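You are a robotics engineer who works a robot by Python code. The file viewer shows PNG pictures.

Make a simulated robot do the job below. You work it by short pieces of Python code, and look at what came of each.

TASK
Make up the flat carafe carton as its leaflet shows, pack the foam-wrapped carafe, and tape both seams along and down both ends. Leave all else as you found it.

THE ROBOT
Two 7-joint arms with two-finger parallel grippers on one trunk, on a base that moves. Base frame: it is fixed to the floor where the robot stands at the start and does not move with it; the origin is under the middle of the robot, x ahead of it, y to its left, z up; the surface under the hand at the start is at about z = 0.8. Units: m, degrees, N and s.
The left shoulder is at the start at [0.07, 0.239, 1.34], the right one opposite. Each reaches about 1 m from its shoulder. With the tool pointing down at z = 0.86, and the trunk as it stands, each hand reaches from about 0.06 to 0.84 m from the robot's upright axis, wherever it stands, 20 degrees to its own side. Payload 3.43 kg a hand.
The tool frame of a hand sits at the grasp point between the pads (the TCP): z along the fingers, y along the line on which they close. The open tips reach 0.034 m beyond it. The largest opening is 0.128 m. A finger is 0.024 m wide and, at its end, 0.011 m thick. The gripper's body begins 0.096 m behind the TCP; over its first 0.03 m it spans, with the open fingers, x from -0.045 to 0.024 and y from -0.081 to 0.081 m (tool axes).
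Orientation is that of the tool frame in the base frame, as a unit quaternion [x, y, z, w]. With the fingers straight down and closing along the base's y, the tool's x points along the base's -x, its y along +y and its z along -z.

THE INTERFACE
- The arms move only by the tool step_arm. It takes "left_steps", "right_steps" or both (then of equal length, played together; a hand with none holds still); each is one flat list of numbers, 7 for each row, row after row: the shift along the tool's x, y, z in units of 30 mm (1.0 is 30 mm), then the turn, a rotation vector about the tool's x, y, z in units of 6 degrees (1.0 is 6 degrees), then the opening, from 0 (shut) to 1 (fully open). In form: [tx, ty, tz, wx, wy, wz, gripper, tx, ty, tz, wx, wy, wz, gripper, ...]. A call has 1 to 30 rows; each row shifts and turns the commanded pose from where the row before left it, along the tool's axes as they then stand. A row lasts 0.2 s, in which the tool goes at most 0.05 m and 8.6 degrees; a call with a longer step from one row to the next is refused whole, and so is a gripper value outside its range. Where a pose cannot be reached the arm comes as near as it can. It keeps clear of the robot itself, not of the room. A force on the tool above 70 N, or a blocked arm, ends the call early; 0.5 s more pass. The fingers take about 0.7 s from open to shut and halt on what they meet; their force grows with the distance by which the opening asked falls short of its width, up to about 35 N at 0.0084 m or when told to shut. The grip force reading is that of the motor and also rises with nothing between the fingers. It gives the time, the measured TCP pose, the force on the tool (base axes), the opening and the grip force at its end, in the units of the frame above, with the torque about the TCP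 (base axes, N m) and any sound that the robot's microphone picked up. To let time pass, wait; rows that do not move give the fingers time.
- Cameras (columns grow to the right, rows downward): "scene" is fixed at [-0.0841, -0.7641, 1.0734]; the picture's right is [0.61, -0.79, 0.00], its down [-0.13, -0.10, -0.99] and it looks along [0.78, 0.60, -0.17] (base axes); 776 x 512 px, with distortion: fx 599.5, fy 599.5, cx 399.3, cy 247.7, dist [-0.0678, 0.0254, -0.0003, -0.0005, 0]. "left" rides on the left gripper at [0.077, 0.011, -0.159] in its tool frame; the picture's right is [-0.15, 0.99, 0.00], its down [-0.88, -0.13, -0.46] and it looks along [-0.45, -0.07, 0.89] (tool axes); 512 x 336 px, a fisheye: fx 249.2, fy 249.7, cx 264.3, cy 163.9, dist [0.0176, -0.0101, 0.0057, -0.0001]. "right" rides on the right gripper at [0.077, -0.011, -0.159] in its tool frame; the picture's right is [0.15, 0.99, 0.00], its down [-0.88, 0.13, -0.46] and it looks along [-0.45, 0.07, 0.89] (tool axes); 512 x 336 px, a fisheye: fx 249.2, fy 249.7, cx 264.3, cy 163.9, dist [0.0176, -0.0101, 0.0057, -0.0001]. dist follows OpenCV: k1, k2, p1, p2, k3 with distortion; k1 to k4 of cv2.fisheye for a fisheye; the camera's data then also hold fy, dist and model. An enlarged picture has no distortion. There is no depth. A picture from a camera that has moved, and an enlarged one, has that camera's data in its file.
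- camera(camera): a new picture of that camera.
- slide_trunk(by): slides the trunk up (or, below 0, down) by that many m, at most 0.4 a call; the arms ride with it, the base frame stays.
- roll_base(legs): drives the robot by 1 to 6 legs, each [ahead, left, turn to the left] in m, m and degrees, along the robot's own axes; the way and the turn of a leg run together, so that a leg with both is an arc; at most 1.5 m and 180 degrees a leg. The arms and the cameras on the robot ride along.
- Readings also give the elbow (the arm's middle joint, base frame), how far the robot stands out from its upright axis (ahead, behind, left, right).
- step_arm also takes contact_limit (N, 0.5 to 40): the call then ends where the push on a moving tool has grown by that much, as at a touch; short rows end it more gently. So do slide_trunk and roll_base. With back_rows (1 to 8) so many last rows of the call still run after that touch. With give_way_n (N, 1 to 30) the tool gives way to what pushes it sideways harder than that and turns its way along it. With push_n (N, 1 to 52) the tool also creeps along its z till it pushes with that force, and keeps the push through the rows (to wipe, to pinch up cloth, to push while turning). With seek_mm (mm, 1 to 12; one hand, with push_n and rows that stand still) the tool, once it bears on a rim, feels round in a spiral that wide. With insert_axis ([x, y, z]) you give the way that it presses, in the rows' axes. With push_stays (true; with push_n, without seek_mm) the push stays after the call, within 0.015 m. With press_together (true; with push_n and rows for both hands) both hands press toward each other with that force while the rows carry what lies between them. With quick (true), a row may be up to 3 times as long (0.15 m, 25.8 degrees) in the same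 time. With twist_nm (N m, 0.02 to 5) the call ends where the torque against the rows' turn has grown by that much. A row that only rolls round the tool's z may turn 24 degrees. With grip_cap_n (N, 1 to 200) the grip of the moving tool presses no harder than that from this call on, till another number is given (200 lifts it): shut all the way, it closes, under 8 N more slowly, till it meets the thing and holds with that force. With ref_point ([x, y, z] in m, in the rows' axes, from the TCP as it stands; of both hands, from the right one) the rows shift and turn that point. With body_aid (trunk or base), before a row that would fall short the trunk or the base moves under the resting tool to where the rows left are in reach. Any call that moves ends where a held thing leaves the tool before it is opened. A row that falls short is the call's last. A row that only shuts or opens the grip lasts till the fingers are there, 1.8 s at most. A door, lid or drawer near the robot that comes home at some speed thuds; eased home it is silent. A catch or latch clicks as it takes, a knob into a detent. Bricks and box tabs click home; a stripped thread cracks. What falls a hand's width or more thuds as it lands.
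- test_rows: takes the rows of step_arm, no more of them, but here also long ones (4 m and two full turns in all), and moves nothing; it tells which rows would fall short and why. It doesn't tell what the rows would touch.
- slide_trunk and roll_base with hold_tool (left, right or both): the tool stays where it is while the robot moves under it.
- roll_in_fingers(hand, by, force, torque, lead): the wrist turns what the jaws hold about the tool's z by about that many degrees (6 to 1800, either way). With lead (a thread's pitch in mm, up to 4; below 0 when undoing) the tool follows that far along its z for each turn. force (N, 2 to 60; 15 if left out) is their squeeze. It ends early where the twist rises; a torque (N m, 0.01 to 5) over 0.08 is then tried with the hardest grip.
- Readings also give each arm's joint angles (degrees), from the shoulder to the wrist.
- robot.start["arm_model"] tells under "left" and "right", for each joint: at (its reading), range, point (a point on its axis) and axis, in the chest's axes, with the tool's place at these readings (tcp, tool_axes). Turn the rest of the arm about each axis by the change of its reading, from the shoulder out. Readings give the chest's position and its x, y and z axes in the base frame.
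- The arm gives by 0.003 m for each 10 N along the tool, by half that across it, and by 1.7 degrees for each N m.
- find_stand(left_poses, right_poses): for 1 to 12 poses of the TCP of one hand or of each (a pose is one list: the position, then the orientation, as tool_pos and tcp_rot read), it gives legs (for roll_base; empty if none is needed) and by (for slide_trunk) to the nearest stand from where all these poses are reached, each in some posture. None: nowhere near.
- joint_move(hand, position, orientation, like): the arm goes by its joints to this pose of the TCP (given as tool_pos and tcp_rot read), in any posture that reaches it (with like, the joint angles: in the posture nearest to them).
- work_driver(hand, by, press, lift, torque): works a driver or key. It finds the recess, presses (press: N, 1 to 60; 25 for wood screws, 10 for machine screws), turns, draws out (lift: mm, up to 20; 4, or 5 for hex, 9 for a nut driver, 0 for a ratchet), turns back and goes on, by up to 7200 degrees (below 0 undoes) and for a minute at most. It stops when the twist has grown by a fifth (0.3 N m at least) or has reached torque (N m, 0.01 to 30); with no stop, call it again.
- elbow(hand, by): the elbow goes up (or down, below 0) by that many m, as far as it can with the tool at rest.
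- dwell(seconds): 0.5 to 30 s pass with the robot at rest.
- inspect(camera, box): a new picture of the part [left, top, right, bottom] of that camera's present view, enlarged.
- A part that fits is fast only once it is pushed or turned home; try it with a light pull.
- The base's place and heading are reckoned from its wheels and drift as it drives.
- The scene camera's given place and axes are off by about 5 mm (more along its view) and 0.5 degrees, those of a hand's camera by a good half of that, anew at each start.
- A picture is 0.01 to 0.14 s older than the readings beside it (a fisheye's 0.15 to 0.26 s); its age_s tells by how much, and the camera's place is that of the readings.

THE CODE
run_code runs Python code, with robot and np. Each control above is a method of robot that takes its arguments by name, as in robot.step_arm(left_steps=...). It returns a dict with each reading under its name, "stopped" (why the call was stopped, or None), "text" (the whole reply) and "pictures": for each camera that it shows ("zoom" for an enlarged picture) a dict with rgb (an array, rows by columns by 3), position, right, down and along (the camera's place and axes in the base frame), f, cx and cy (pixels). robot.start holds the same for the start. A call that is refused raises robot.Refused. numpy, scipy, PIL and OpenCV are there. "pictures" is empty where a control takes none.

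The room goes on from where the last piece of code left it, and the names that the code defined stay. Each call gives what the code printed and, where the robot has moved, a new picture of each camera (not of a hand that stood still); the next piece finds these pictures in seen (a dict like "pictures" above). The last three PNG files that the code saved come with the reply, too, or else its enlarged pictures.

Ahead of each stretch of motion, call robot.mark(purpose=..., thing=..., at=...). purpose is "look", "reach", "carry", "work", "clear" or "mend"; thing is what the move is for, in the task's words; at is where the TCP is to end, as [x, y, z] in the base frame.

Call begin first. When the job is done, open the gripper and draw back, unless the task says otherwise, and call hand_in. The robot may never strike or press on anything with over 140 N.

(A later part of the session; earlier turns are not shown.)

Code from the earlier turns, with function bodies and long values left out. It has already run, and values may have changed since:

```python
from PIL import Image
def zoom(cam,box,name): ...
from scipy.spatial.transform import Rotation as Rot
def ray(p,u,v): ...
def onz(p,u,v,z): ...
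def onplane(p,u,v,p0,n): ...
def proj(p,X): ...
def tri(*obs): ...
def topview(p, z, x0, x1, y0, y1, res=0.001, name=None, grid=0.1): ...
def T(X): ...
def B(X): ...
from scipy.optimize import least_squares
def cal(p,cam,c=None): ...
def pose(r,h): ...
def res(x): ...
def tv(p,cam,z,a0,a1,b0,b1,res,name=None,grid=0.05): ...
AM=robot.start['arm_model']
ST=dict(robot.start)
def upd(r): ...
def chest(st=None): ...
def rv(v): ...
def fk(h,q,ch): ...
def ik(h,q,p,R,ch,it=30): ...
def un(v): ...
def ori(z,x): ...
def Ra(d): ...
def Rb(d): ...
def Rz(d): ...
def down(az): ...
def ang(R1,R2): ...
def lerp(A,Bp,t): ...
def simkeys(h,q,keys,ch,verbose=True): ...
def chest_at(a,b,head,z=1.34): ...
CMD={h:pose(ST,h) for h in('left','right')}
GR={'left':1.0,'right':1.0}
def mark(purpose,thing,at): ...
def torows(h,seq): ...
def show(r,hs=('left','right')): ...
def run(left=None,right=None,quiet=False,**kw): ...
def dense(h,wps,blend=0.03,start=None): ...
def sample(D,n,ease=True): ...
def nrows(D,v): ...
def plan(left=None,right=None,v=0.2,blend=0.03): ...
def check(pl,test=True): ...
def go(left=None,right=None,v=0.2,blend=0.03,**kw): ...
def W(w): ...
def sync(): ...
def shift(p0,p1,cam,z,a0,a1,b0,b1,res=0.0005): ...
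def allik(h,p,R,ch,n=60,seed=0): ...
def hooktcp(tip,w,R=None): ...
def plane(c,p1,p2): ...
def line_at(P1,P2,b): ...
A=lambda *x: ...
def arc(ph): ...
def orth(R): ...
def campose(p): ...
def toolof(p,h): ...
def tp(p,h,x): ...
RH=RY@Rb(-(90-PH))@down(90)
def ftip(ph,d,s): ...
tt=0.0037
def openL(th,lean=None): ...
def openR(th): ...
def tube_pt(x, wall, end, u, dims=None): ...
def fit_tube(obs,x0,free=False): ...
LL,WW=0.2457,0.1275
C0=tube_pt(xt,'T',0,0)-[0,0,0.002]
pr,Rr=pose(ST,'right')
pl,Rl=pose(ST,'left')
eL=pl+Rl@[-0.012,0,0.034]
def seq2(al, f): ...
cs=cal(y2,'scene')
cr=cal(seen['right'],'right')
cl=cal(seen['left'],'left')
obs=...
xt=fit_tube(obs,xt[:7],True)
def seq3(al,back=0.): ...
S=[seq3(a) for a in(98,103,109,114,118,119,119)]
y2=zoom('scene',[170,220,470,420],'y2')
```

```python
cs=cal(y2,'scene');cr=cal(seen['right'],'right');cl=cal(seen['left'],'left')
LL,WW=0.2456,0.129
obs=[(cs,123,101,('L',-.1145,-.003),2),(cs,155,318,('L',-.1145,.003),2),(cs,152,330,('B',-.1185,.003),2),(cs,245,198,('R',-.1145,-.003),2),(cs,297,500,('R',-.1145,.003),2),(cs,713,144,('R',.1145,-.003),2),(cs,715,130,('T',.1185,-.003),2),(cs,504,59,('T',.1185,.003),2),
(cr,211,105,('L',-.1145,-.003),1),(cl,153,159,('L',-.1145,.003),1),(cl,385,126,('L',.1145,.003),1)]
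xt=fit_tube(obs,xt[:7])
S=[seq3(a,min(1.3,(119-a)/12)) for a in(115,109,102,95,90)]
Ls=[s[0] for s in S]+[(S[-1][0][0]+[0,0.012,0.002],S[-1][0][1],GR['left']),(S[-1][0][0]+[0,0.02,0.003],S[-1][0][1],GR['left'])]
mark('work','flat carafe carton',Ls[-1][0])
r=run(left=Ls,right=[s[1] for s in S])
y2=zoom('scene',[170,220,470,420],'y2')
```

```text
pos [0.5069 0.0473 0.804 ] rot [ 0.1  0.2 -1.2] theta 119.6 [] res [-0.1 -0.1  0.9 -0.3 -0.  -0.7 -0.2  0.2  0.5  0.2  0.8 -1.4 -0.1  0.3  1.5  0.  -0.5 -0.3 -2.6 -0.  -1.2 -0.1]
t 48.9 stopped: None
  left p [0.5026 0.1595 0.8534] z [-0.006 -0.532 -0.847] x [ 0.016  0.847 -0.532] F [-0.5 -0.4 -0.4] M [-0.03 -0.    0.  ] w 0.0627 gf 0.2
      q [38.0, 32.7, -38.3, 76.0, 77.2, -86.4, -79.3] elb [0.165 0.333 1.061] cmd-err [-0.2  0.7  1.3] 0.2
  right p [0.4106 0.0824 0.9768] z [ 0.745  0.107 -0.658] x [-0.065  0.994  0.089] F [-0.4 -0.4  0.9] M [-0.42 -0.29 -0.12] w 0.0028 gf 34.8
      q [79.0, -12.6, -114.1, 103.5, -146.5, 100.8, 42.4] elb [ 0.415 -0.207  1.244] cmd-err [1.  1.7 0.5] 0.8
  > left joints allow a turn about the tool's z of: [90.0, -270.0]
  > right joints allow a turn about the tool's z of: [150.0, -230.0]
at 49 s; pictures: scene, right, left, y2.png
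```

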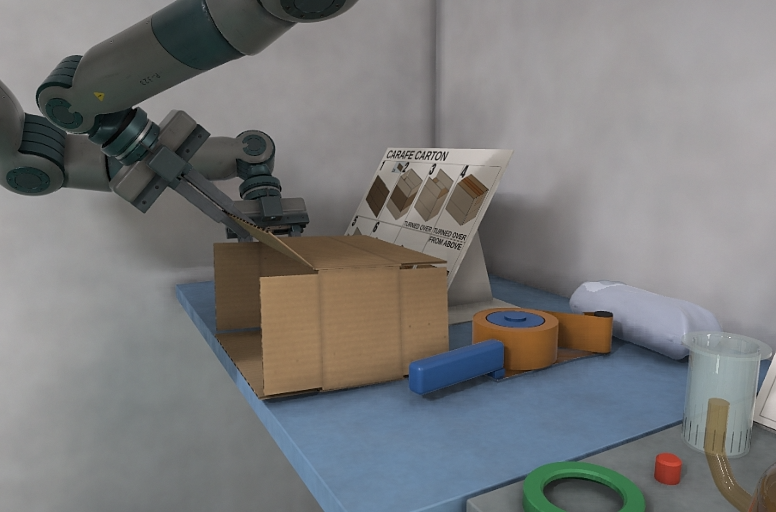

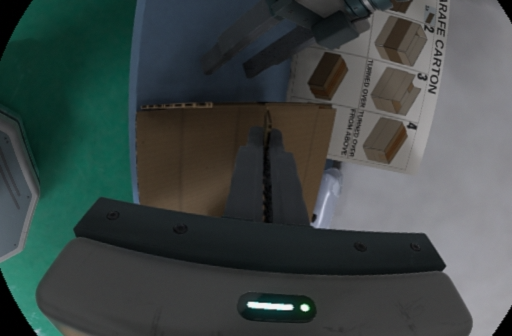

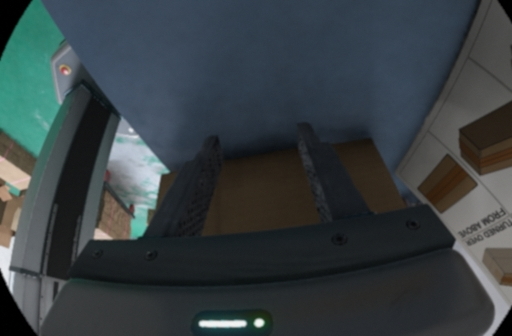

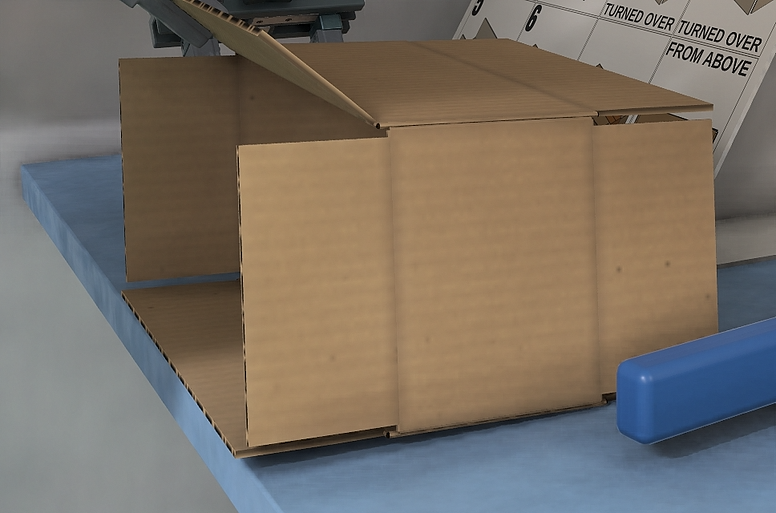

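```python
cs=cal(y2,'scene');cr=cal(seen['right'],'right');cl=cal(seen['left'],'left')
obs=[(cs,120,59,('L',-.1145,-.003),2),(cs,128,281,('L',-.1145,.003),2),(cs,123,293,('B',-.1185,.003),2),(cs,235,455,('B',-.1185,-.003),2),(cs,238,147,('R',-.1145,-.003),2),(cs,246,445,('R',-.1145,.003),2),(cs,711,121,('R',.1145,-.003),2),(cs,712,107,('T',.1185,-.003),2),(cs,501,40,('T',.1185,.003),2),
(cr,213,104,('L',-.1145,-.003),1),(cr,141,107,('L',-.1145,.003),1),(cr,333,107,('L',.1145,-.003),1),(cl,160,175,('L',-.1145,.003),1),(cl,372,139,('L',.1145,.003),1)]
xt=fit_tube(obs,xt[:7])
def ik(h,q,p,R,ch,it=30,ns=3):
    q=np.array(q,float);rg=np.array(AM[h]['range'])
    for k in range(it):
        p0,R0,pts,axs=fk(h,q,ch)
        e=np.r_[p-p0,0.25*Rot.from_matrix(R@R0.T).as_rotvec()]
        if np.linalg.norm(e)<2e-4 and k>=ns:break
        J=np.vstack([np.cross(axs,p0-pts).T,0.25*axs.T])
        w=np.ones(7)
        for _2 in range(2):
            Jw=J*w;dq=np.degrees(w*(Jw.T@np.linalg.solve(Jw@Jw.T+1e-4*np.eye(6),e)))
            w=np.where((q+dq<rg[:,0])|(q+dq>rg[:,1]),0.02,w)
        if k<ns:
            g=np.maximum(0,rg[:,0]+28-q)-np.maximum(0,q-rg[:,1]+28);n=np.linalg.svd(J)[2][-1];dq=dq+0.04*n*(n@g)
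        dq*=min(1,15/max(1e-9,np.abs(dq).max()));q=np.clip(q+dq,rg[:,0],rg[:,1])
    return q,np.linalg.norm(e)
pr,Rr=pose(ST,'right')
Rt0=rv(xt[3:6]);c0=(tube_pt(xt,'B',0,LL/2)+tube_pt(xt,'T',0,LL/2))/2
hg=np.array([-0.0527,0,WW/2]);pt=Rt0.T@(pr-c0);Rtl=Rt0.T@Rr
print(c0,pt,Rtl)
def tool_for(c,beta,psi,dphi):
    Rt=Rz(psi)@Rb(beta);Rf=Rb(-dphi)
    return np.array(c)+Rt@(hg+Rf@(pt-hg)),Rt@Rf@Rtl
print(tool_for(c0,0,np.degrees(xt[5]),0)[0],pr)
DPH=26.5
cA=c0+[0,0,0.1]+hg-Rb(DPH)@hg;print(cA)
BOXC=np.array([0.497,-0.02])
wp=[]
for f in np.linspace(0.1,1,10):
    b_=DPH+(90-DPH)*min(1,f/0.8);ps=-1.2+(-90+1.2)*np.clip((f-0.1)/0.9,0,1)
    c=np.r_[cA[:2]*(1-f)+BOXC*f,cA[2]*(1-f**2)+0.94*f**2]
    wp.append(tool_for(c,b_,ps,DPH))
    print(round(f,1),wp[-1][0],'low',round(c[2]-0.1185*np.sin(np.radians(b_))-0.068*np.cos(np.radians(b_)),3))
ch=chest();ch=(ch[0]+[0,0,0.1],ch[1])
simkeys('right',ST['right_joint angles'],[(str(i),*w) for i,w in enumerate(wp)][::3],ch)
simkeys('left',ST['left_joint angles'],[('clear',[0.48,0.22,1.0],Ra(-30)@down(130)),('minor',[0.35,0.0,1.05],Ra(-30)@down(180)),('hold',[0.5,-0.02,1.01],down(180))],ch)
```

```text
pos [0.5018 0.0909 0.8068] rot [ 0.2  2.8 -1.6] theta 98.6 [] res [ 0.1 -0.3 -0.1 -0.3 -0.3 -0.5 -0.3  0.3 -0.5 -0.1  0.5  0.5  0.7 -1.   1.   0.1  3.6 -0.3 -0.7 -0.2 -0.6 -2.9 -0.6 -2.4  1.5  0.6 -1.   0.1]
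[ 0.5017 -0.0225  0.8702] [-0.0992  0.1025  0.1015] [[-0.0972  0.6268  0.7731]
 [ 0.9919 -0.0026  0.1268]
 [ 0.0815  0.7792 -0.6214]]
[0.4054 0.0828 0.9718] [0.4106 0.0824 0.9768]
[ 0.4673 -0.0225  0.9535]
0.1 [0.4246 0.0812 1.0795] low 0.83
0.2 [0.4635 0.0843 1.0845] low 0.823
0.3 [0.502  0.0781 1.0867] low 0.818
0.4 [0.5378 0.0629 1.0861] low 0.815
0.5 [0.5684 0.0398 1.0826] low 0.814
0.6 [0.592  0.0104 1.0763] low 0.816
0.7 [ 0.6073 -0.023   1.0673] low 0.82
0.8 [ 0.6135 -0.0583  1.0557] low 0.826
0.9 [ 0.6082 -0.0785  1.0534] low 0.824
1.0 [ 0.5995 -0.0969  1.0508] low 0.821
r 0         q [  80   -9 -111  103 -143   95   39] elb [ 0.43 -0.22  1.36] maxb -0.22 err 0.000
r 3         q [  78   -4  -95   78 -121   88   34] elb [ 0.44 -0.26  1.35] maxb -0.23 err 0.000
r 6         q [  72   10  -81   72 -110   81   42] elb [ 0.45 -0.36  1.31] maxb -0.27 err 0.000
r 9         q [  66   22  -77   86 -115   78   73] elb [ 0.43 -0.46  1.28] maxb -0.38 err 0.000
l clear     q [ 38  38 -34  81  79 -92 -38] elb [0.14 0.37 1.18] maxb 0.37 err 0.000
l minor     q [ 27  31 -38 122  68 -96  51] elb [0.11 0.32 1.11] maxb 0.37 err 0.000
l hold      q [  50   15  -60   91   50 -105   50] elb [0.27 0.22 1.18] maxb 0.30 err 0.000
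at 49 s; pictures: none, as the robot has not moved
```

```python
DPH=24.5;b0=2.8+DPH
cA=c0+[0,0,0.1]+Rb(2.8)@hg-Rb(b0)@hg
wp=[]
for f in np.linspace(0.1,1,10):
    b_=b0+(90-b0)*min(1,f/0.8);ps=-1.6+(-90+1.6)*np.clip((f-0.1)/0.9,0,1)
    c=np.r_[cA[:2]*(1-f)+BOXC*f,cA[2]*(1-f**2)+0.934*f**2+0.012*np.sin(np.pi*f)]
    wp.append(tool_for(c,b_,ps,DPH))
mark('carry','carafe carton',wp[-1][0])
z0=chest()[0][2];pl0=pose(ST,'left')[0];pr0=pose(ST,'right')[0]
r=upd(robot.slide_trunk(by=0.1));dz=chest()[0][2]-z0;print(dz,r['stopped'])
sync()
pl_=plan(left=[([0.48,0.24,0.99],Ra(-30)@down(115)),([0.36,0.15,1.05],Ra(-30)@down(165),0)],right=wp,v=0.15,blend=0.015)
check(pl_)
r=run(**pl_)
y2=zoom('scene',[170,170,500,420],'y2')
```

```text
0.10189999999999988 None
left 24 rows; end q [ 26  47 -31 113  81 -90  18] elbow [0.061 0.407 1.179] max b 0.407 min z 1.163 err 0.000 min|q6| 86
right 24 rows; end q [  65   23  -77   87 -115   75   72] elbow [ 0.43  -0.465  1.277] max b -0.213 min z 1.277 err 0.000 min|q6| 75
every row is in reach
t 57.0 stopped: None
  left p [0.3616 0.1495 1.0531] z [ 0.001 -0.503 -0.864] x [-0.965  0.227 -0.133] F [ 0.  -0.3  1.4] M [ 0.01  0.03 -0.01] w 0.0 gf 27.5
      q [24.4, 46.3, -27.8, 114.1, 80.8, -92.3, 17.8] elb [0.055 0.399 1.17 ] cmd-err [ 1.6 -0.5  3.1] 0.3
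  right p [ 0.6005 -0.0994  1.0456] z [ 0.13   0.243 -0.961] x [ 0.992 -0.031  0.126] F [-0.4 -0.2 -0.3] M [-0.06 -0.05  0.04] w 0.0025 gf 34.9
      q [64.3, 23.2, -75.3, 88.1, -116.4, 77.0, 72.4] elb [ 0.427 -0.466  1.269] cmd-err [ 1.  -0.4  1.3] 0.3
  > left joints allow a turn about the tool's z of: [190.0, -160.0]
  > right joints allow a turn about the tool's z of: [130.0, -250.0]
at 57 s; pictures: scene, right, left, y2.png
```

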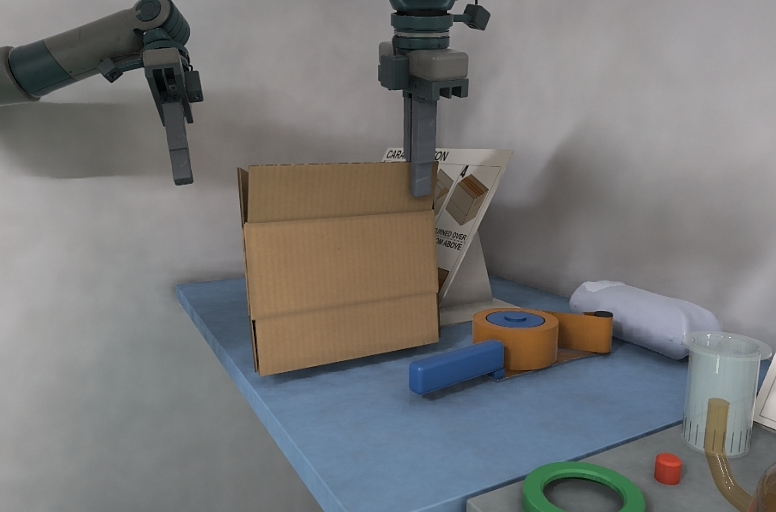

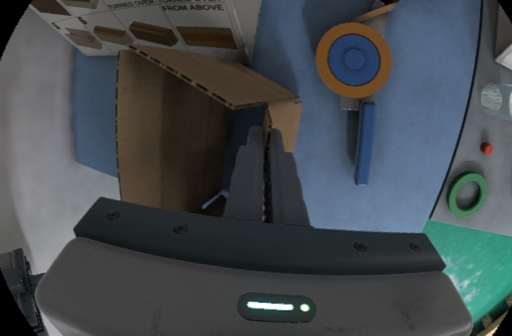

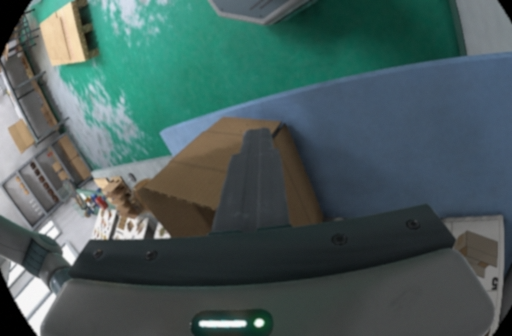

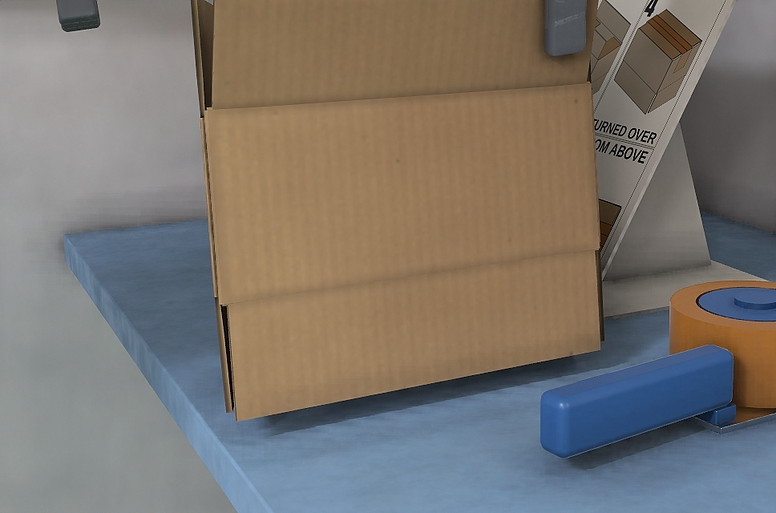

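```python
sync()
y2=zoom('scene',[170,150,520,390],'y2')
y3=zoom('right',[110,30,310,220],'y3')
yg=zoom('right',[310,0,410,190],'yg')
```

```text
at 57 s; pictures: y2.png, y3.png, yg.png
```

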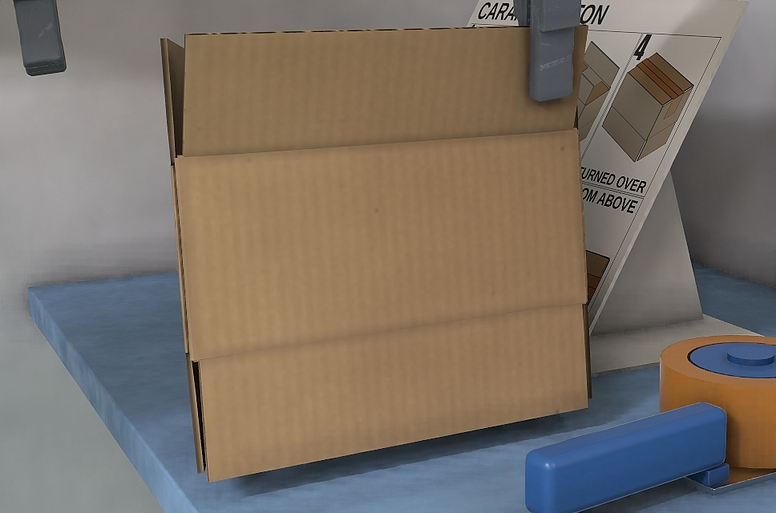

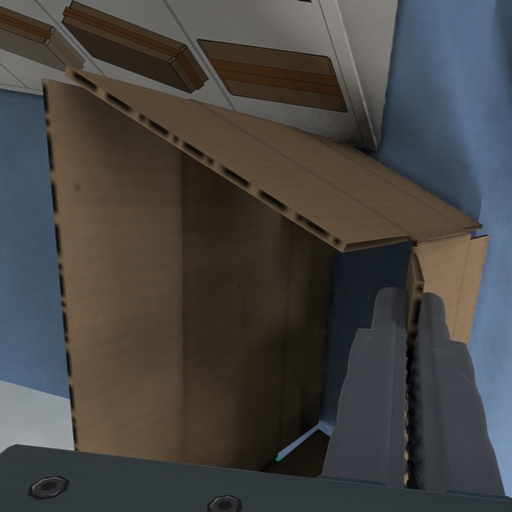

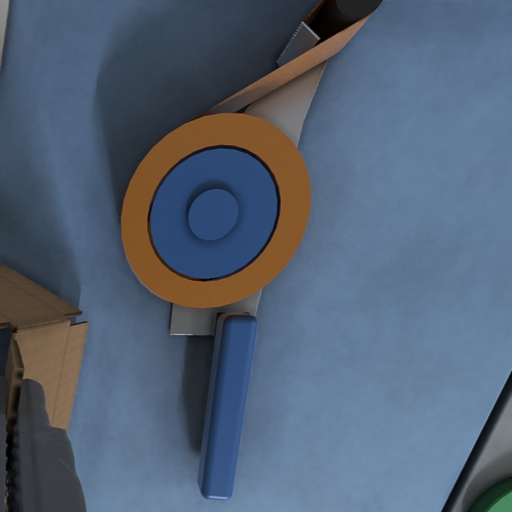

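```python
cs=cal(y2,'scene');cr=cal(y3,'right')
obs=[(cs,208,481,('T',.1185,-.003),2),(cs,587,407,('T',.1185,.003),2),(cs,162,39,('R',-.1145,.003),2),(cs,198,472,('R',.1145,.003),2),(cs,590,397,('L',.1145,-.003),2),(cs,178,157,('T',-.0527,-.0001),2),(cs,577,129,('T',-.0527,.0001),2),
(cr,68,70,('L',-.1145,.003),2),(cr,345,246,('L',-.1145,-.003),2),(cr,44,81,('B',-.1185,.003),2),(cr,481,227,('L',.1145,-.003),2),(cr,488,236,('T',.1185,.003),2)]
x0=np.r_[0.62,0.045,0.93,Rot.from_matrix(Rz(-90)@Rb(90)).as_rotvec(),np.radians(95)]
xt=fit_tube(obs,x0)
Rt=rv(xt[3:6]);c1=(tube_pt(xt,'B',0,LL/2)+tube_pt(xt,'T',0,LL/2))/2;print(Rt,c1)
for k in[('T',.1185,-.003),('T',.1185,.003),('B',.1185,-.003),('B',.1185,.003)]:print(k,tube_pt(xt,*k))
A_=tv(yg,'right',0.8535,0.5,0.86,-0.27,-0.09,0.0004,grid=0.02);B_=tv(yg,'right',0.845,0.5,0.86,-0.27,-0.09,0.0004,grid=0.02);C_=tv(yg,'right',0.802,0.5,0.86,-0.27,-0.09,0.0004,grid=0.02)
Image.fromarray(np.hstack([np.array(i) for i in (A_,B_,C_)])).save('gun.png')
```

```text
pos [0.6738 0.0314 0.9217] rot [ 63.8  65.3 -71.6] theta 70.0 [] res [ -0.7  -0.   -0.   -0.   10.1   4.9   5.5 -26.5   0.4   0.5  -0.4  -0.9   0.2   0.3  -1.1   1.7   0.2  -0.3   0.4   0.3   0.3  -0.1  -0.7  -0.1]
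[[-0.004   0.9999  0.0167]
 [-0.1091  0.0162 -0.9939]
 [-0.994  -0.0058  0.109 ]] [ 0.5299 -0.0312  0.9292]
('T', 0.1185, -0.003) [ 0.3886 -0.1086  0.8191]
('T', 0.1185, 0.003) [ 0.6282 -0.1047  0.8177]
('B', 0.1185, -0.003) [0.4307 0.0165 0.8051]
('B', 0.1185, 0.003) [0.6703 0.0204 0.8038]
at 57 s; pictures: gun.png
```

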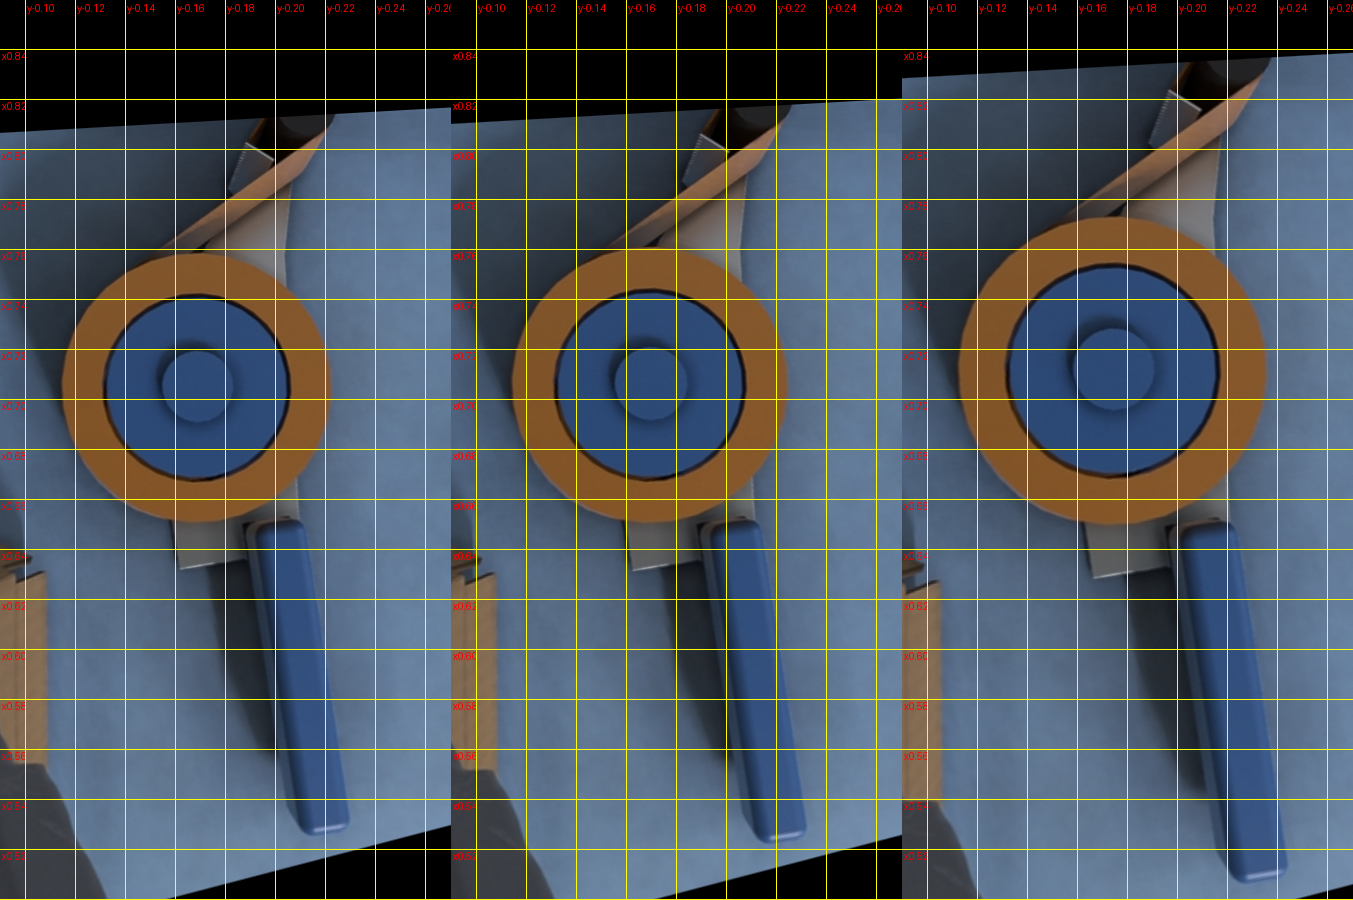

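```python
def check(pl,test=True):
    ok=True
    for h,s in pl.items():
        q=np.array(ST[h+'_joint angles'],float);ch=chest();els=[];er=0;q6=[]
        for p,R,g in s:
            q,e=ik(h,q,p,R,ch);er=max(er,e);els.append(fk(h,q,ch)[2][3]);q6.append(abs(q[5]))
        els=np.array(els);print(h,len(s),'rows; end q',np.round(q).astype(int),'elbow',np.round(els[-1],3),'max b %.3f min z %.3f err %.3f min|q6| %.0f'%(els[:,1].max(),els[:,2].min(),er,min(q6)))
        if els[:,1].max()>0.405: ok=False
    if test:
        n=max(len(s) for s in pl.values());idx=np.unique(np.linspace(0,n-1,min(n,30)).round().astype(int))
        t=robot.test_rows(**{h+'_steps':torows(h,[s[min(i,len(s)-1)] for i in idx]) for h,s in pl.items()})['text'];print(t)
        ok=ok and t.startswith('every row')
    return ok
pr,Rr=pose(ST,'right')
hT=tube_pt(xt,'T',-0.0527,LL/2);print(hT)
Rc=Rz(-0.9)@Rb(-0.3)@Ra(5)
RR1=Rc@Rr;dR1=Rc@(pr-hT)
ZH=0.7995+0.1712
def RposT(a,dz=0): return (np.array([a,-0.087,ZH+dz])+dR1,RR1,0)
def LposB(a,th,g,dz=0): t=np.radians(th);return (np.array([a-0.087+WW*np.cos(t),-0.087+0.004+WW*np.sin(t),1.02+dz]),down(180),g)
pl_=plan(left=[([0.42,0.08,1.10],Ra(-10)@down(178),W(0.05)),(LposB(0.508,70,0)[0]+[0,0,0.075],down(180)),LposB(0.508,70,W(0.04))],right=[RposT(0.508,0.012),RposT(0.508)],v=0.17,blend=0.015)
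tst={'left':pl_['left']+[LposB(0.508+0.03*(t-70)/73,t,0) for t in range(70,146,6)],'right':pl_['right']+[RposT(0.508+0.03*(t-70)/73) for t in range(70,146,6)]}
if check(tst):
    mark('reach','flap of the carton',pl_['left'][-1][0])
    r=run(**pl_)
    y2=zoom('scene',[170,150,520,400],'y2')
```

```text
[ 0.5091 -0.088   0.9885]
left 23 rows; end q [  48   28  -70  121   56 -106   72] elbow [0.22  0.3   1.182] max b 0.393 min z 1.171 err 0.000 min|q6| 94
right 23 rows; end q [  62   24  -73   82 -115   70   66] elbow [ 0.422 -0.471  1.259] max b -0.466 min z 1.254 err 0.000 min|q6| 70
every row is in reach
t 60.0 stopped: None
  left p [0.4631 0.0369 1.0189] z [-0.002 -0.    -1.   ] x [-1.     0.001  0.002] F [0.  0.4 0.2] M [-0.01 -0.01 -0.04] w 0.04 gf 0.0
      q [57.3, 28.3, -72.5, 102.6, 62.2, -96.4, 58.2] elb [0.257 0.309 1.236] cmd-err [-2.  -1.3 -1.1] 0.1
  right p [ 0.5981 -0.1061  1.0279] z [ 0.13   0.328 -0.936] x [ 0.991 -0.057  0.117] F [-0.  -0.7  1.4] M [-0.    0.22  0.03] w 0.0025 gf 34.8
      q [60.9, 25.8, -73.7, 89.6, -116.7, 71.5, 71.8] elb [ 0.415 -0.489  1.252] cmd-err [-0.7 -1.4  0.9] 0.7
  > left joints allow a turn about the tool's z of: [240.0, -130.0]
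  > right joints allow a turn about the tool's z of: [140.0, -250.0]
at 60 s; pictures: scene, right, left, y2.png
```

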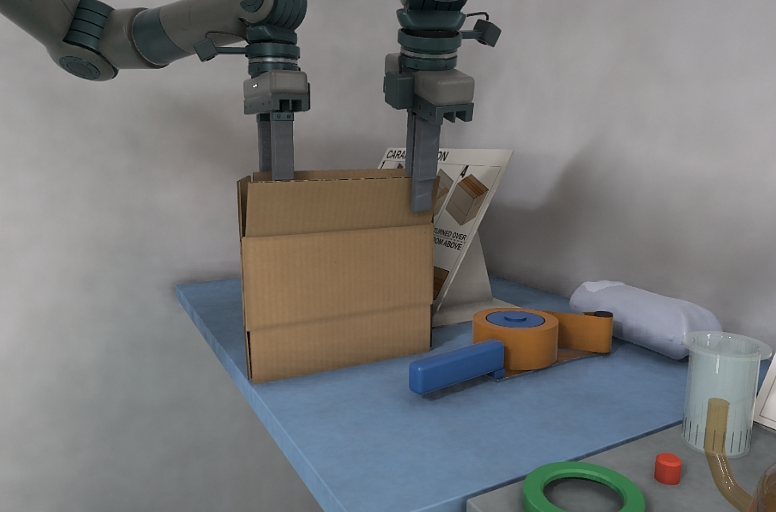

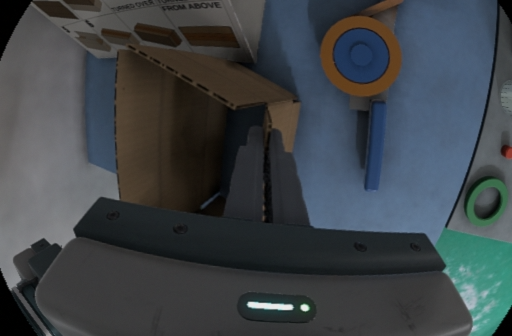

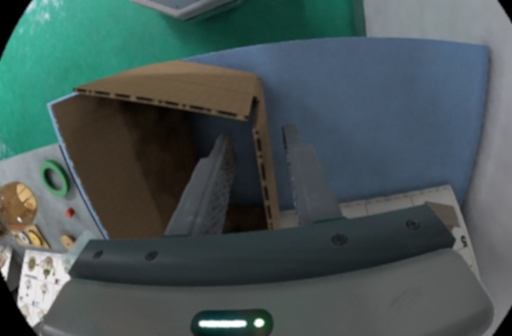

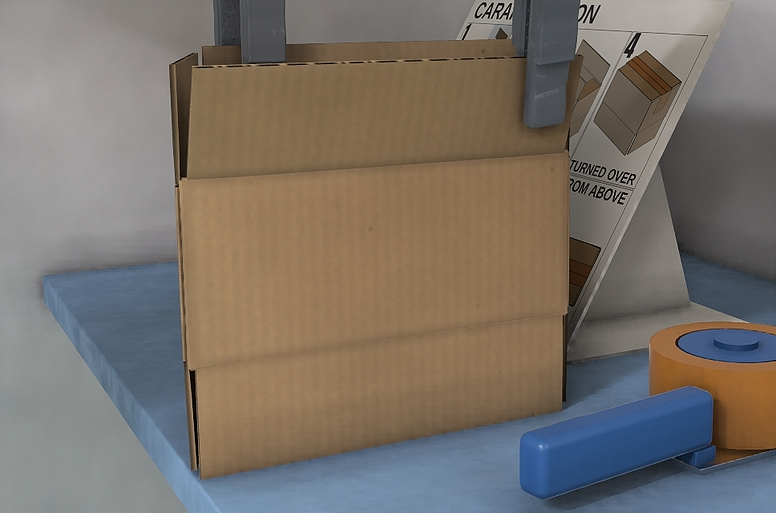

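```python
mark('work','carafe carton',LposB(0.538,142,0)[0])
Ls=[LposB(0.508,70,0)];Rs=[RposT(0.508)]
for t in(71,76,85,95,105,115,124,132,138,141,141,141,141):
    a=0.508+0.03*(t-70)/72;Ls.append(LposB(a,t,0,0.003));Rs.append(RposT(a,0.003))
r=run(left=Ls,right=Rs)
```

```text
t 63.2 stopped: None
  left p [0.3499 0.0007 1.0216] z [-0.002  0.01  -1.   ] x [-1.    -0.015  0.002] F [ 3.2  3.7 -0.6] M [ 0.25 -0.1   0.44] w 0.0027 gf 35.2
      q [53.3, 29.9, -76.7, 122.2, 59.6, -101.2, 76.5] elb [0.236 0.314 1.213] cmd-err [-0.4  2.5 -1.4] 1.0
  right p [ 0.6268 -0.1066  1.0281] z [ 0.12   0.327 -0.937] x [ 0.993 -0.032  0.116] F [-3.4 -3.6  1.2] M [-0.15  0.36  0.84] w 0.0029 gf 35.0
      q [62.3, 24.1, -73.1, 82.8, -113.8, 70.7, 65.1] elb [ 0.422 -0.473  1.257] cmd-err [-1.6 -1.8 -1.9] 1.6
  > left joints allow a turn about the tool's z of: [260.0, -100.0]
  > right joints allow a turn about the tool's z of: [140.0, -240.0]
at 63 s; pictures: scene, right, left
```

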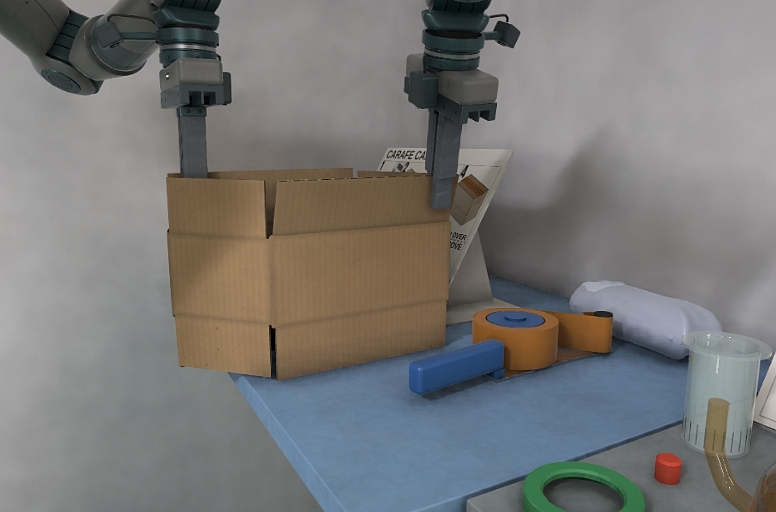

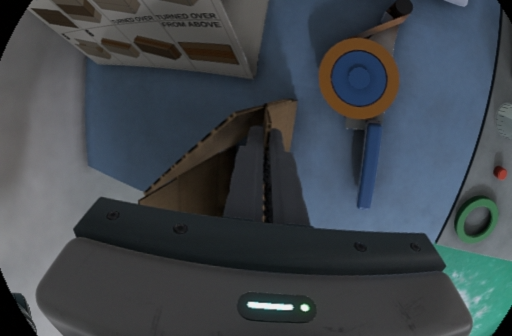

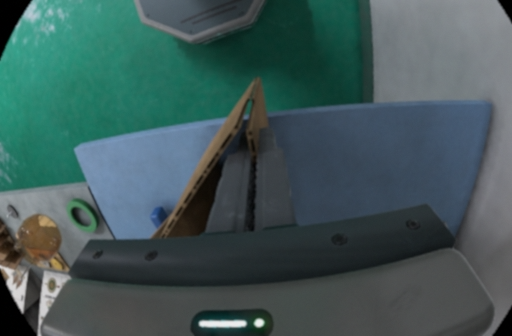

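```python
mark('work','carafe carton',LposB(0.497,90,0)[0])
Ls=[];Rs=[]
for t in(137,128,118,108,99,93,90):
    a=0.497+0.041*(t-90)/51;dz=0.003 if t>95 else 0.001;Ls.append(LposB(a,t,0,dz));Rs.append(RposT(a,dz))
Ls+=[LposB(0.497,90,W(0.03),0.001)]*3
r=run(left=Ls,right=Rs)
y2=zoom('scene',[170,150,520,400],'y2')
y3=zoom('right',[110,30,310,220],'y3')
y4=zoom('left',[60,40,300,220],'y4')
```

```text
t 66.4 stopped: None
  left p [0.4083 0.048  1.0194] z [-0.009  0.004 -1.   ] x [-1.    -0.001  0.009] F [ 0.1 -0.3  0.4] M [0.02 0.01 0.01] w 0.0294 gf 0.0
      q [55.8, 33.0, -74.4, 112.8, 62.3, -97.0, 64.2] elb [0.233 0.339 1.235] cmd-err [-1.7  2.  -1.6] 0.6
  right p [ 0.5879 -0.1039  1.0277] z [ 0.133  0.331 -0.934] x [ 0.991 -0.056  0.121] F [ 0.  -0.3  0.4] M [0.01 0.19 0.1 ] w 0.0024 gf 35.3
      q [60.3, 26.0, -73.7, 91.5, -117.7, 71.8, 73.2] elb [ 0.415 -0.491  1.25 ] cmd-err [ 0.1  0.8 -0.3] 0.6
  > left joints allow a turn about the tool's z of: [250.0, -120.0]
  > right joints allow a turn about the tool's z of: [140.0, -250.0]
at 66 s; pictures: scene, right, left, y2.png, y3.png, y4.png
```

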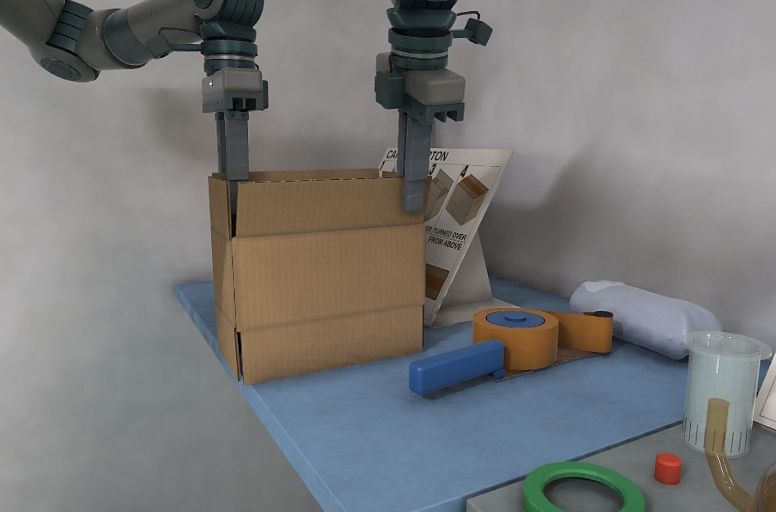

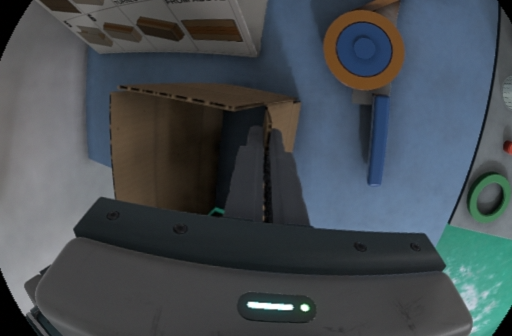

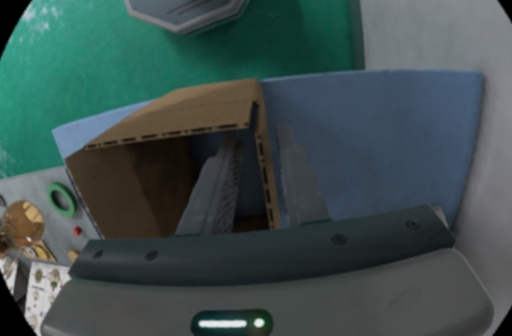

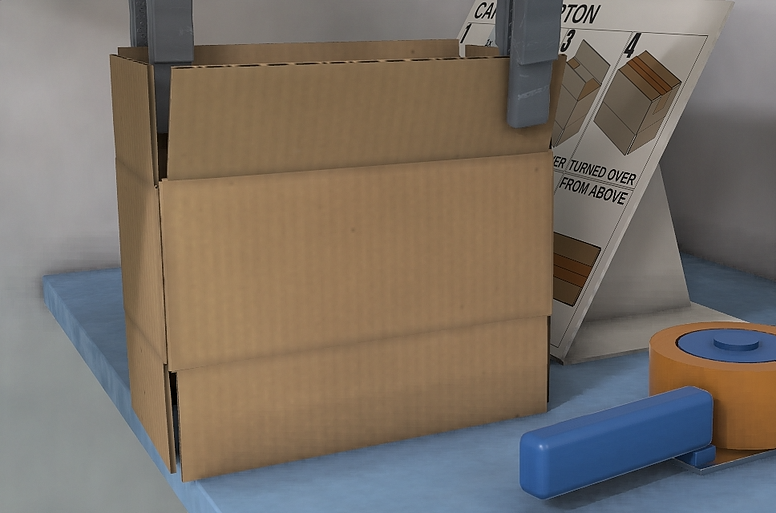

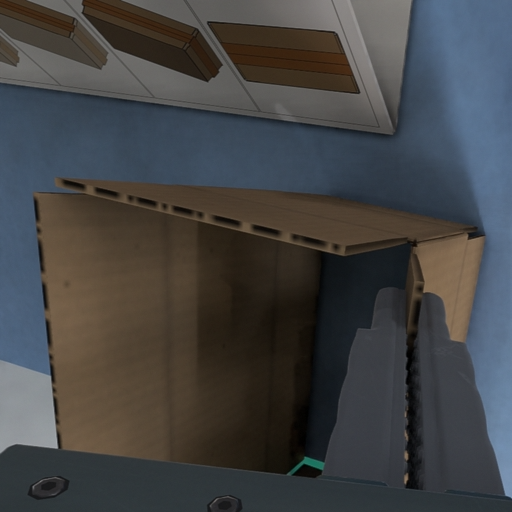

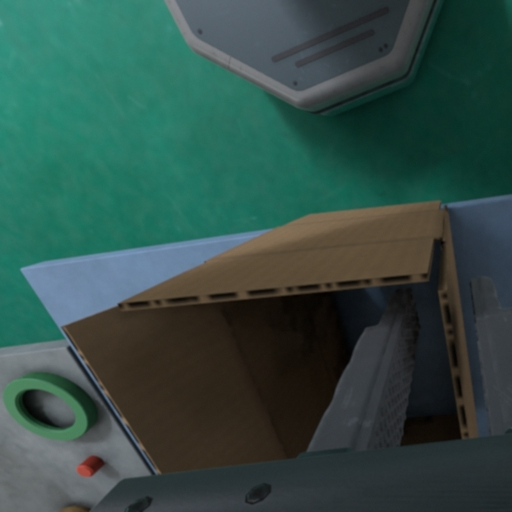

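```python
cs=cal(y2,'scene');cr=cal(y3,'right');cl=cal(y4,'left')
obs=[(cs,183,481,('T',.1185,-.003),2),(cs,545,411,('T',.1185,.003),2),(cs,111,55,('R',-.1145,.003),2),(cs,150,65,('R',-.1145,-.003),2),(cs,132,404,('R',.1145,.003),2),(cs,173,473,('R',.1145,-.003),2),(cs,118,48,('B',-.1185,-.003),2),(cs,458,39,('B',-.1185,.003),2),(cs,465,45,('L',-.1145,.003),2),
(cr,57,181,('L',-.1145,.003),2),(cr,345,250,('L',-.1145,-.003),2),(cr,36,193,('B',-.1185,.003),2),(cr,476,229,('L',.1145,-.003),2),(cr,485,236,('T',.1185,.003),2),
(cl,121,307,('R',-.1145,-.003),2),(cl,428,278,('R',-.1145,.003),2)]
xt=fit_tube(obs,xt[:7],True)
Rt=rv(xt[3:6]);print(Rt)
for k in[('T',-.0527,-.0001),('T',-.0527,.0),('B',-.0527,-.0001),('B',-.0527,.0)]:print(k,tube_pt(xt,*k,dims=(xt[7],xt[8])))
print('long flap hinge z',onplane(cs,300,171,[0,-0.0875,0],[0,1,0]),'short',onplane(cs,156,186,[0,-0.082,0],[0,1,0]),'lower hinges',onplane(cs,177,371,[0,-0.0875,0],[0,1,0]),onplane(cs,166,364,[0,-0.082,0],[0,1,0]))
```

```text
pos [0.6242 0.0463 0.9184] rot [ 69.5  69.1 -69.7] theta 87.8 [0.2439 0.1288] res [-0.4  0.2  0.1 -0.1  0.2 -0.1 -0.2  0.2 -0.2  1.7 -1.1  0.1 -0.1 -0.1 -0.3  0.2  0.9  0.  -0.9  0.4  0.1  0.5  0.2 -0.   0.9 -0.9 -0.5 -0.4  0.2
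  1.3 -0.1  0.3]
[[-0.0018  1.     -0.008 ]
 [-0.0013 -0.008  -1.    ]
 [-1.     -0.0018  0.0014]]
('T', -0.0527, -0.0001) [ 0.3745 -0.0824  0.9718]
('T', -0.0527, 0.0) [ 0.6183 -0.0843  0.9713]
('B', -0.0527, -0.0001) [0.3804 0.0503 0.9716]
('B', -0.0527, 0.0) [0.6243 0.0483 0.9711]
long flap hinge z [ 0.4508 -0.0875  0.9721] short [ 0.3715 -0.082   0.9694] lower hinges [ 0.3762 -0.0875  0.8667] [ 0.3718 -0.082   0.8699]
at 66 s; pictures: none, as the robot has not moved
```

```python
def minor(h,al,Hc,r0=0.054,g=0.0,ext=0.0):
    sg=1 if h=='left' else -1;t=np.radians(al)
    r=r0 if al<=90 else r0-0.024+ext*(al-90)/50
    x=r*np.sin(t)-tt*np.cos(t)+(-0.012 if al<=90 else 0.012);z=r*np.cos(t)+tt*np.sin(t)+0.034
    return (np.array(Hc)+[sg*x,0,z],down(180) if h=='left' else down(0),g)
HN=[0.3775,-0.016,0.9685];HF=[0.6213,-0.018,0.9685]
sync();CMD['left']=(LposB(0.497,90,0,0.001)[0]+[-0.001,0.0005,-0.001],down(180))
g=W(0.03)
pr,Rr=CMD['right']
mark('reach','short flaps of the carton',minor('right',0,HF)[0])
pl_=plan(left=[(CMD['left'][0]+[0,0,0.075],None),([0.355,-0.016,1.095],down(180)),(minor('left',0,HN)[0]-[0.005,0,0],down(180))],
   right=[(pr,None,W(0.02)),(pr-Rr[:,2]*0.075,None,g),([0.645,-0.018,1.097],down(0)),(minor('right',0,HF)[0]+[0.005,0,0],down(0))],v=0.13,blend=0.012)
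als=[4,14,26,38,50,62,74,84,90,90]
pl_['left']+=[minor('left',a,HN,g=g) for a in als];pl_['right']+=[minor('right',a,HF,g=g) for a in als]
if check(pl_):
    n=len(als)
    r=run(**{h:s[:-n] for h,s in pl_.items()})
    if not r['stopped']:
        mark('work','short flaps of the carton',minor('right',90,HF)[0])
        r=run(**{h:s[-n:] for h,s in pl_.items()})
```

```text
left 22 rows; end q [ 62  26 -85 108  64 -90  71] elbow [0.281 0.292 1.254] max b 0.342 min z 1.238 err 0.000 min|q6| 90
right 22 rows; end q [  68    4  -82   64 -113   86   69] elbow [ 0.434 -0.321  1.281] max b -0.288 min z 1.250 err 0.000 min|q6| 72
every row is in reach
t 70.0 stopped: None
  left p [ 0.3571 -0.0142  1.0555] z [-0.007  0.003 -1.   ] x [-1.     0.001  0.007] F [ 0.1 -0.6  0. ] M [ 0.04 -0.01 -0.01] w 0.0294 gf 0.1
      q [62.5, 28.3, -82.5, 122.9, 66.5, -98.1, 81.3] elb [0.272 0.309 1.262] cmd-err [ 0.3  1.8 -1. ] 0.4
  right p [ 0.641  -0.0176  1.056 ] z [ 0.002  0.    -1.   ] x [ 1.    -0.001  0.002] F [ 1.  -0.   0.3] M [-0.03  0.01  0.  ] w 0.0295 gf 0.1
      q [73.1, 0.5, -79.2, 51.9, -110.1, 87.3, 60.2] elb [ 0.44  -0.293  1.32 ] cmd-err [-1.   0.4 -0.5] 0.1
  > left joints allow a turn about the tool's z of: [260.0, -100.0]
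  > right joints allow a turn about the tool's z of: [120.0, -230.0]
t 72.5 stopped: None
  left p [ 0.4189 -0.0161  1.0067] z [-0.004  0.001 -1.   ] x [-1.     0.001  0.004] F [-1.4 -1.3  2.6] M [-0.04 -0.02 -0.02] w 0.0294 gf 0.2
      q [60.9, 25.6, -83.4, 108.5, 63.2, -92.3, 70.8] elb [0.274 0.293 1.248] cmd-err [-0.6 -0.1  0.5] 0.3
  right p [ 0.5783 -0.0179  1.0075] z [ 0.006  0.001 -1.   ] x [1.    0.001 0.006] F [1.7 1.1 4. ] M [ 0.01 -0.04  0.02] w 0.0293 gf 0.1
      q [67.6, 4.4, -81.9, 66.2, -113.4, 86.2, 70.9] elb [ 0.433 -0.328  1.279] cmd-err [-1.   0.1  1.3] 0.3
  > left joints allow a turn about the tool's z of: [250.0, -120.0]
  > right joints allow a turn about the tool's z of: [120.0, -240.0]
at 72 s; pictures: scene, right, left
```

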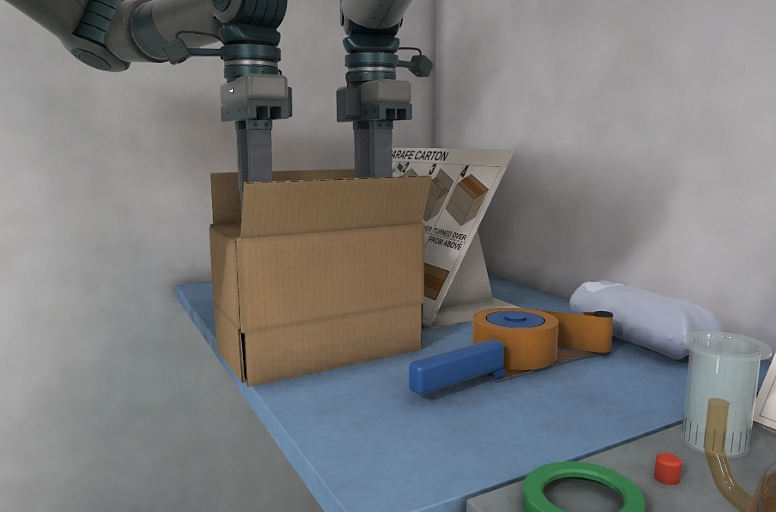

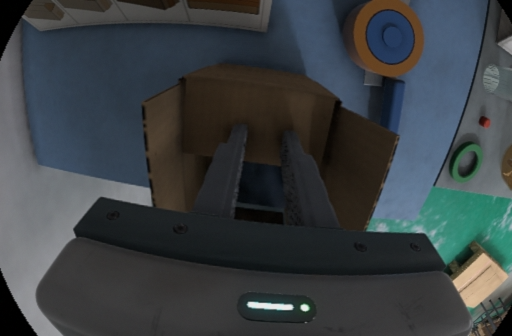

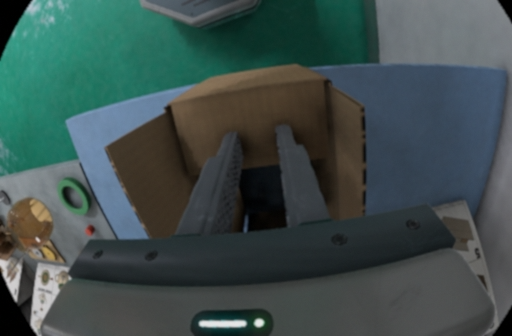

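```python
mark('work','short flaps of the carton',minor('right',130,HF)[0])
als=[97,105,113,120,126,130,130]
r=run(left=[minor('left',a,HN,g=g,ext=0.008) for a in als],right=[minor('right',a,HF,g=g,ext=0.008) for a in als],contact_limit=12)
y3=zoom('right',[160,50,360,200],'y3')
if not r['stopped']:
    als=[118,100,85,72,62,62]
    r=run(left=[minor('left',a,HN,g=g) for a in als],right=[minor('right',a,HF,g=g) for a in als])
    y4=zoom('right',[160,50,360,200],'y4');y2=zoom('scene',[190,150,330,260],'y2')
```

```text
t 74.2 stopped: None
  left p [ 0.4207 -0.0152  0.9835] z [-0.007  0.003 -1.   ] x [-1.    -0.001  0.007] F [-0.7 -0.9  4.6] M [-0.04  0.08  0.04] w 0.0294 gf 0.0
      q [59.1, 25.3, -84.2, 106.1, 61.3, -90.4, 69.4] elb [0.272 0.288 1.235] cmd-err [0.9 0.8 1.6] 0.4
  right p [ 0.5781 -0.0184  0.9859] z [ 0.006 -0.001 -1.   ] x [1.    0.001 0.006] F [0.7 0.6 3.9] M [-0.02 -0.07  0.02] w 0.0293 gf 0.0
      q [66.2, 3.8, -82.7, 64.0, -114.3, 84.2, 69.7] elb [ 0.427 -0.323  1.271] cmd-err [-0.9 -0.4  4. ] 0.4
  > left joints allow a turn about the tool's z of: [250.0, -120.0]
  > right joints allow a turn about the tool's z of: [120.0, -240.0]
t 75.8 stopped: None
  left p [ 0.4112 -0.0149  1.0316] z [-0.005  0.003 -1.   ] x [-1.    -0.001  0.005] F [-0.4  0.6  0.1] M [-0.03  0.01  0.01] w 0.0294 gf 0.0
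      q [62.7, 26.1, -82.7, 111.5, 65.4, -94.2, 72.9] elb [0.282 0.294 1.261] cmd-err [-0.2  1.1  0.5] 0.3
  right p [ 0.5868 -0.019   1.031 ] z [ 0.004  0.003 -1.   ] x [1.    0.001 0.004] F [-0.7  0.4  0. ] M [-0.01  0.01 -0.01] w 0.0296 gf 0.1
      q [69.6, 4.6, -81.0, 66.4, -111.9, 87.9, 70.5] elb [ 0.44  -0.33   1.293] cmd-err [-0.6 -1.  -0.1] 0.3
  > left joints allow a turn about the tool's z of: [250.0, -110.0]
  > right joints allow a turn about the tool's z of: [120.0, -240.0]
at 76 s; pictures: scene, right, left, y3.png, y4.png, y2.png
```

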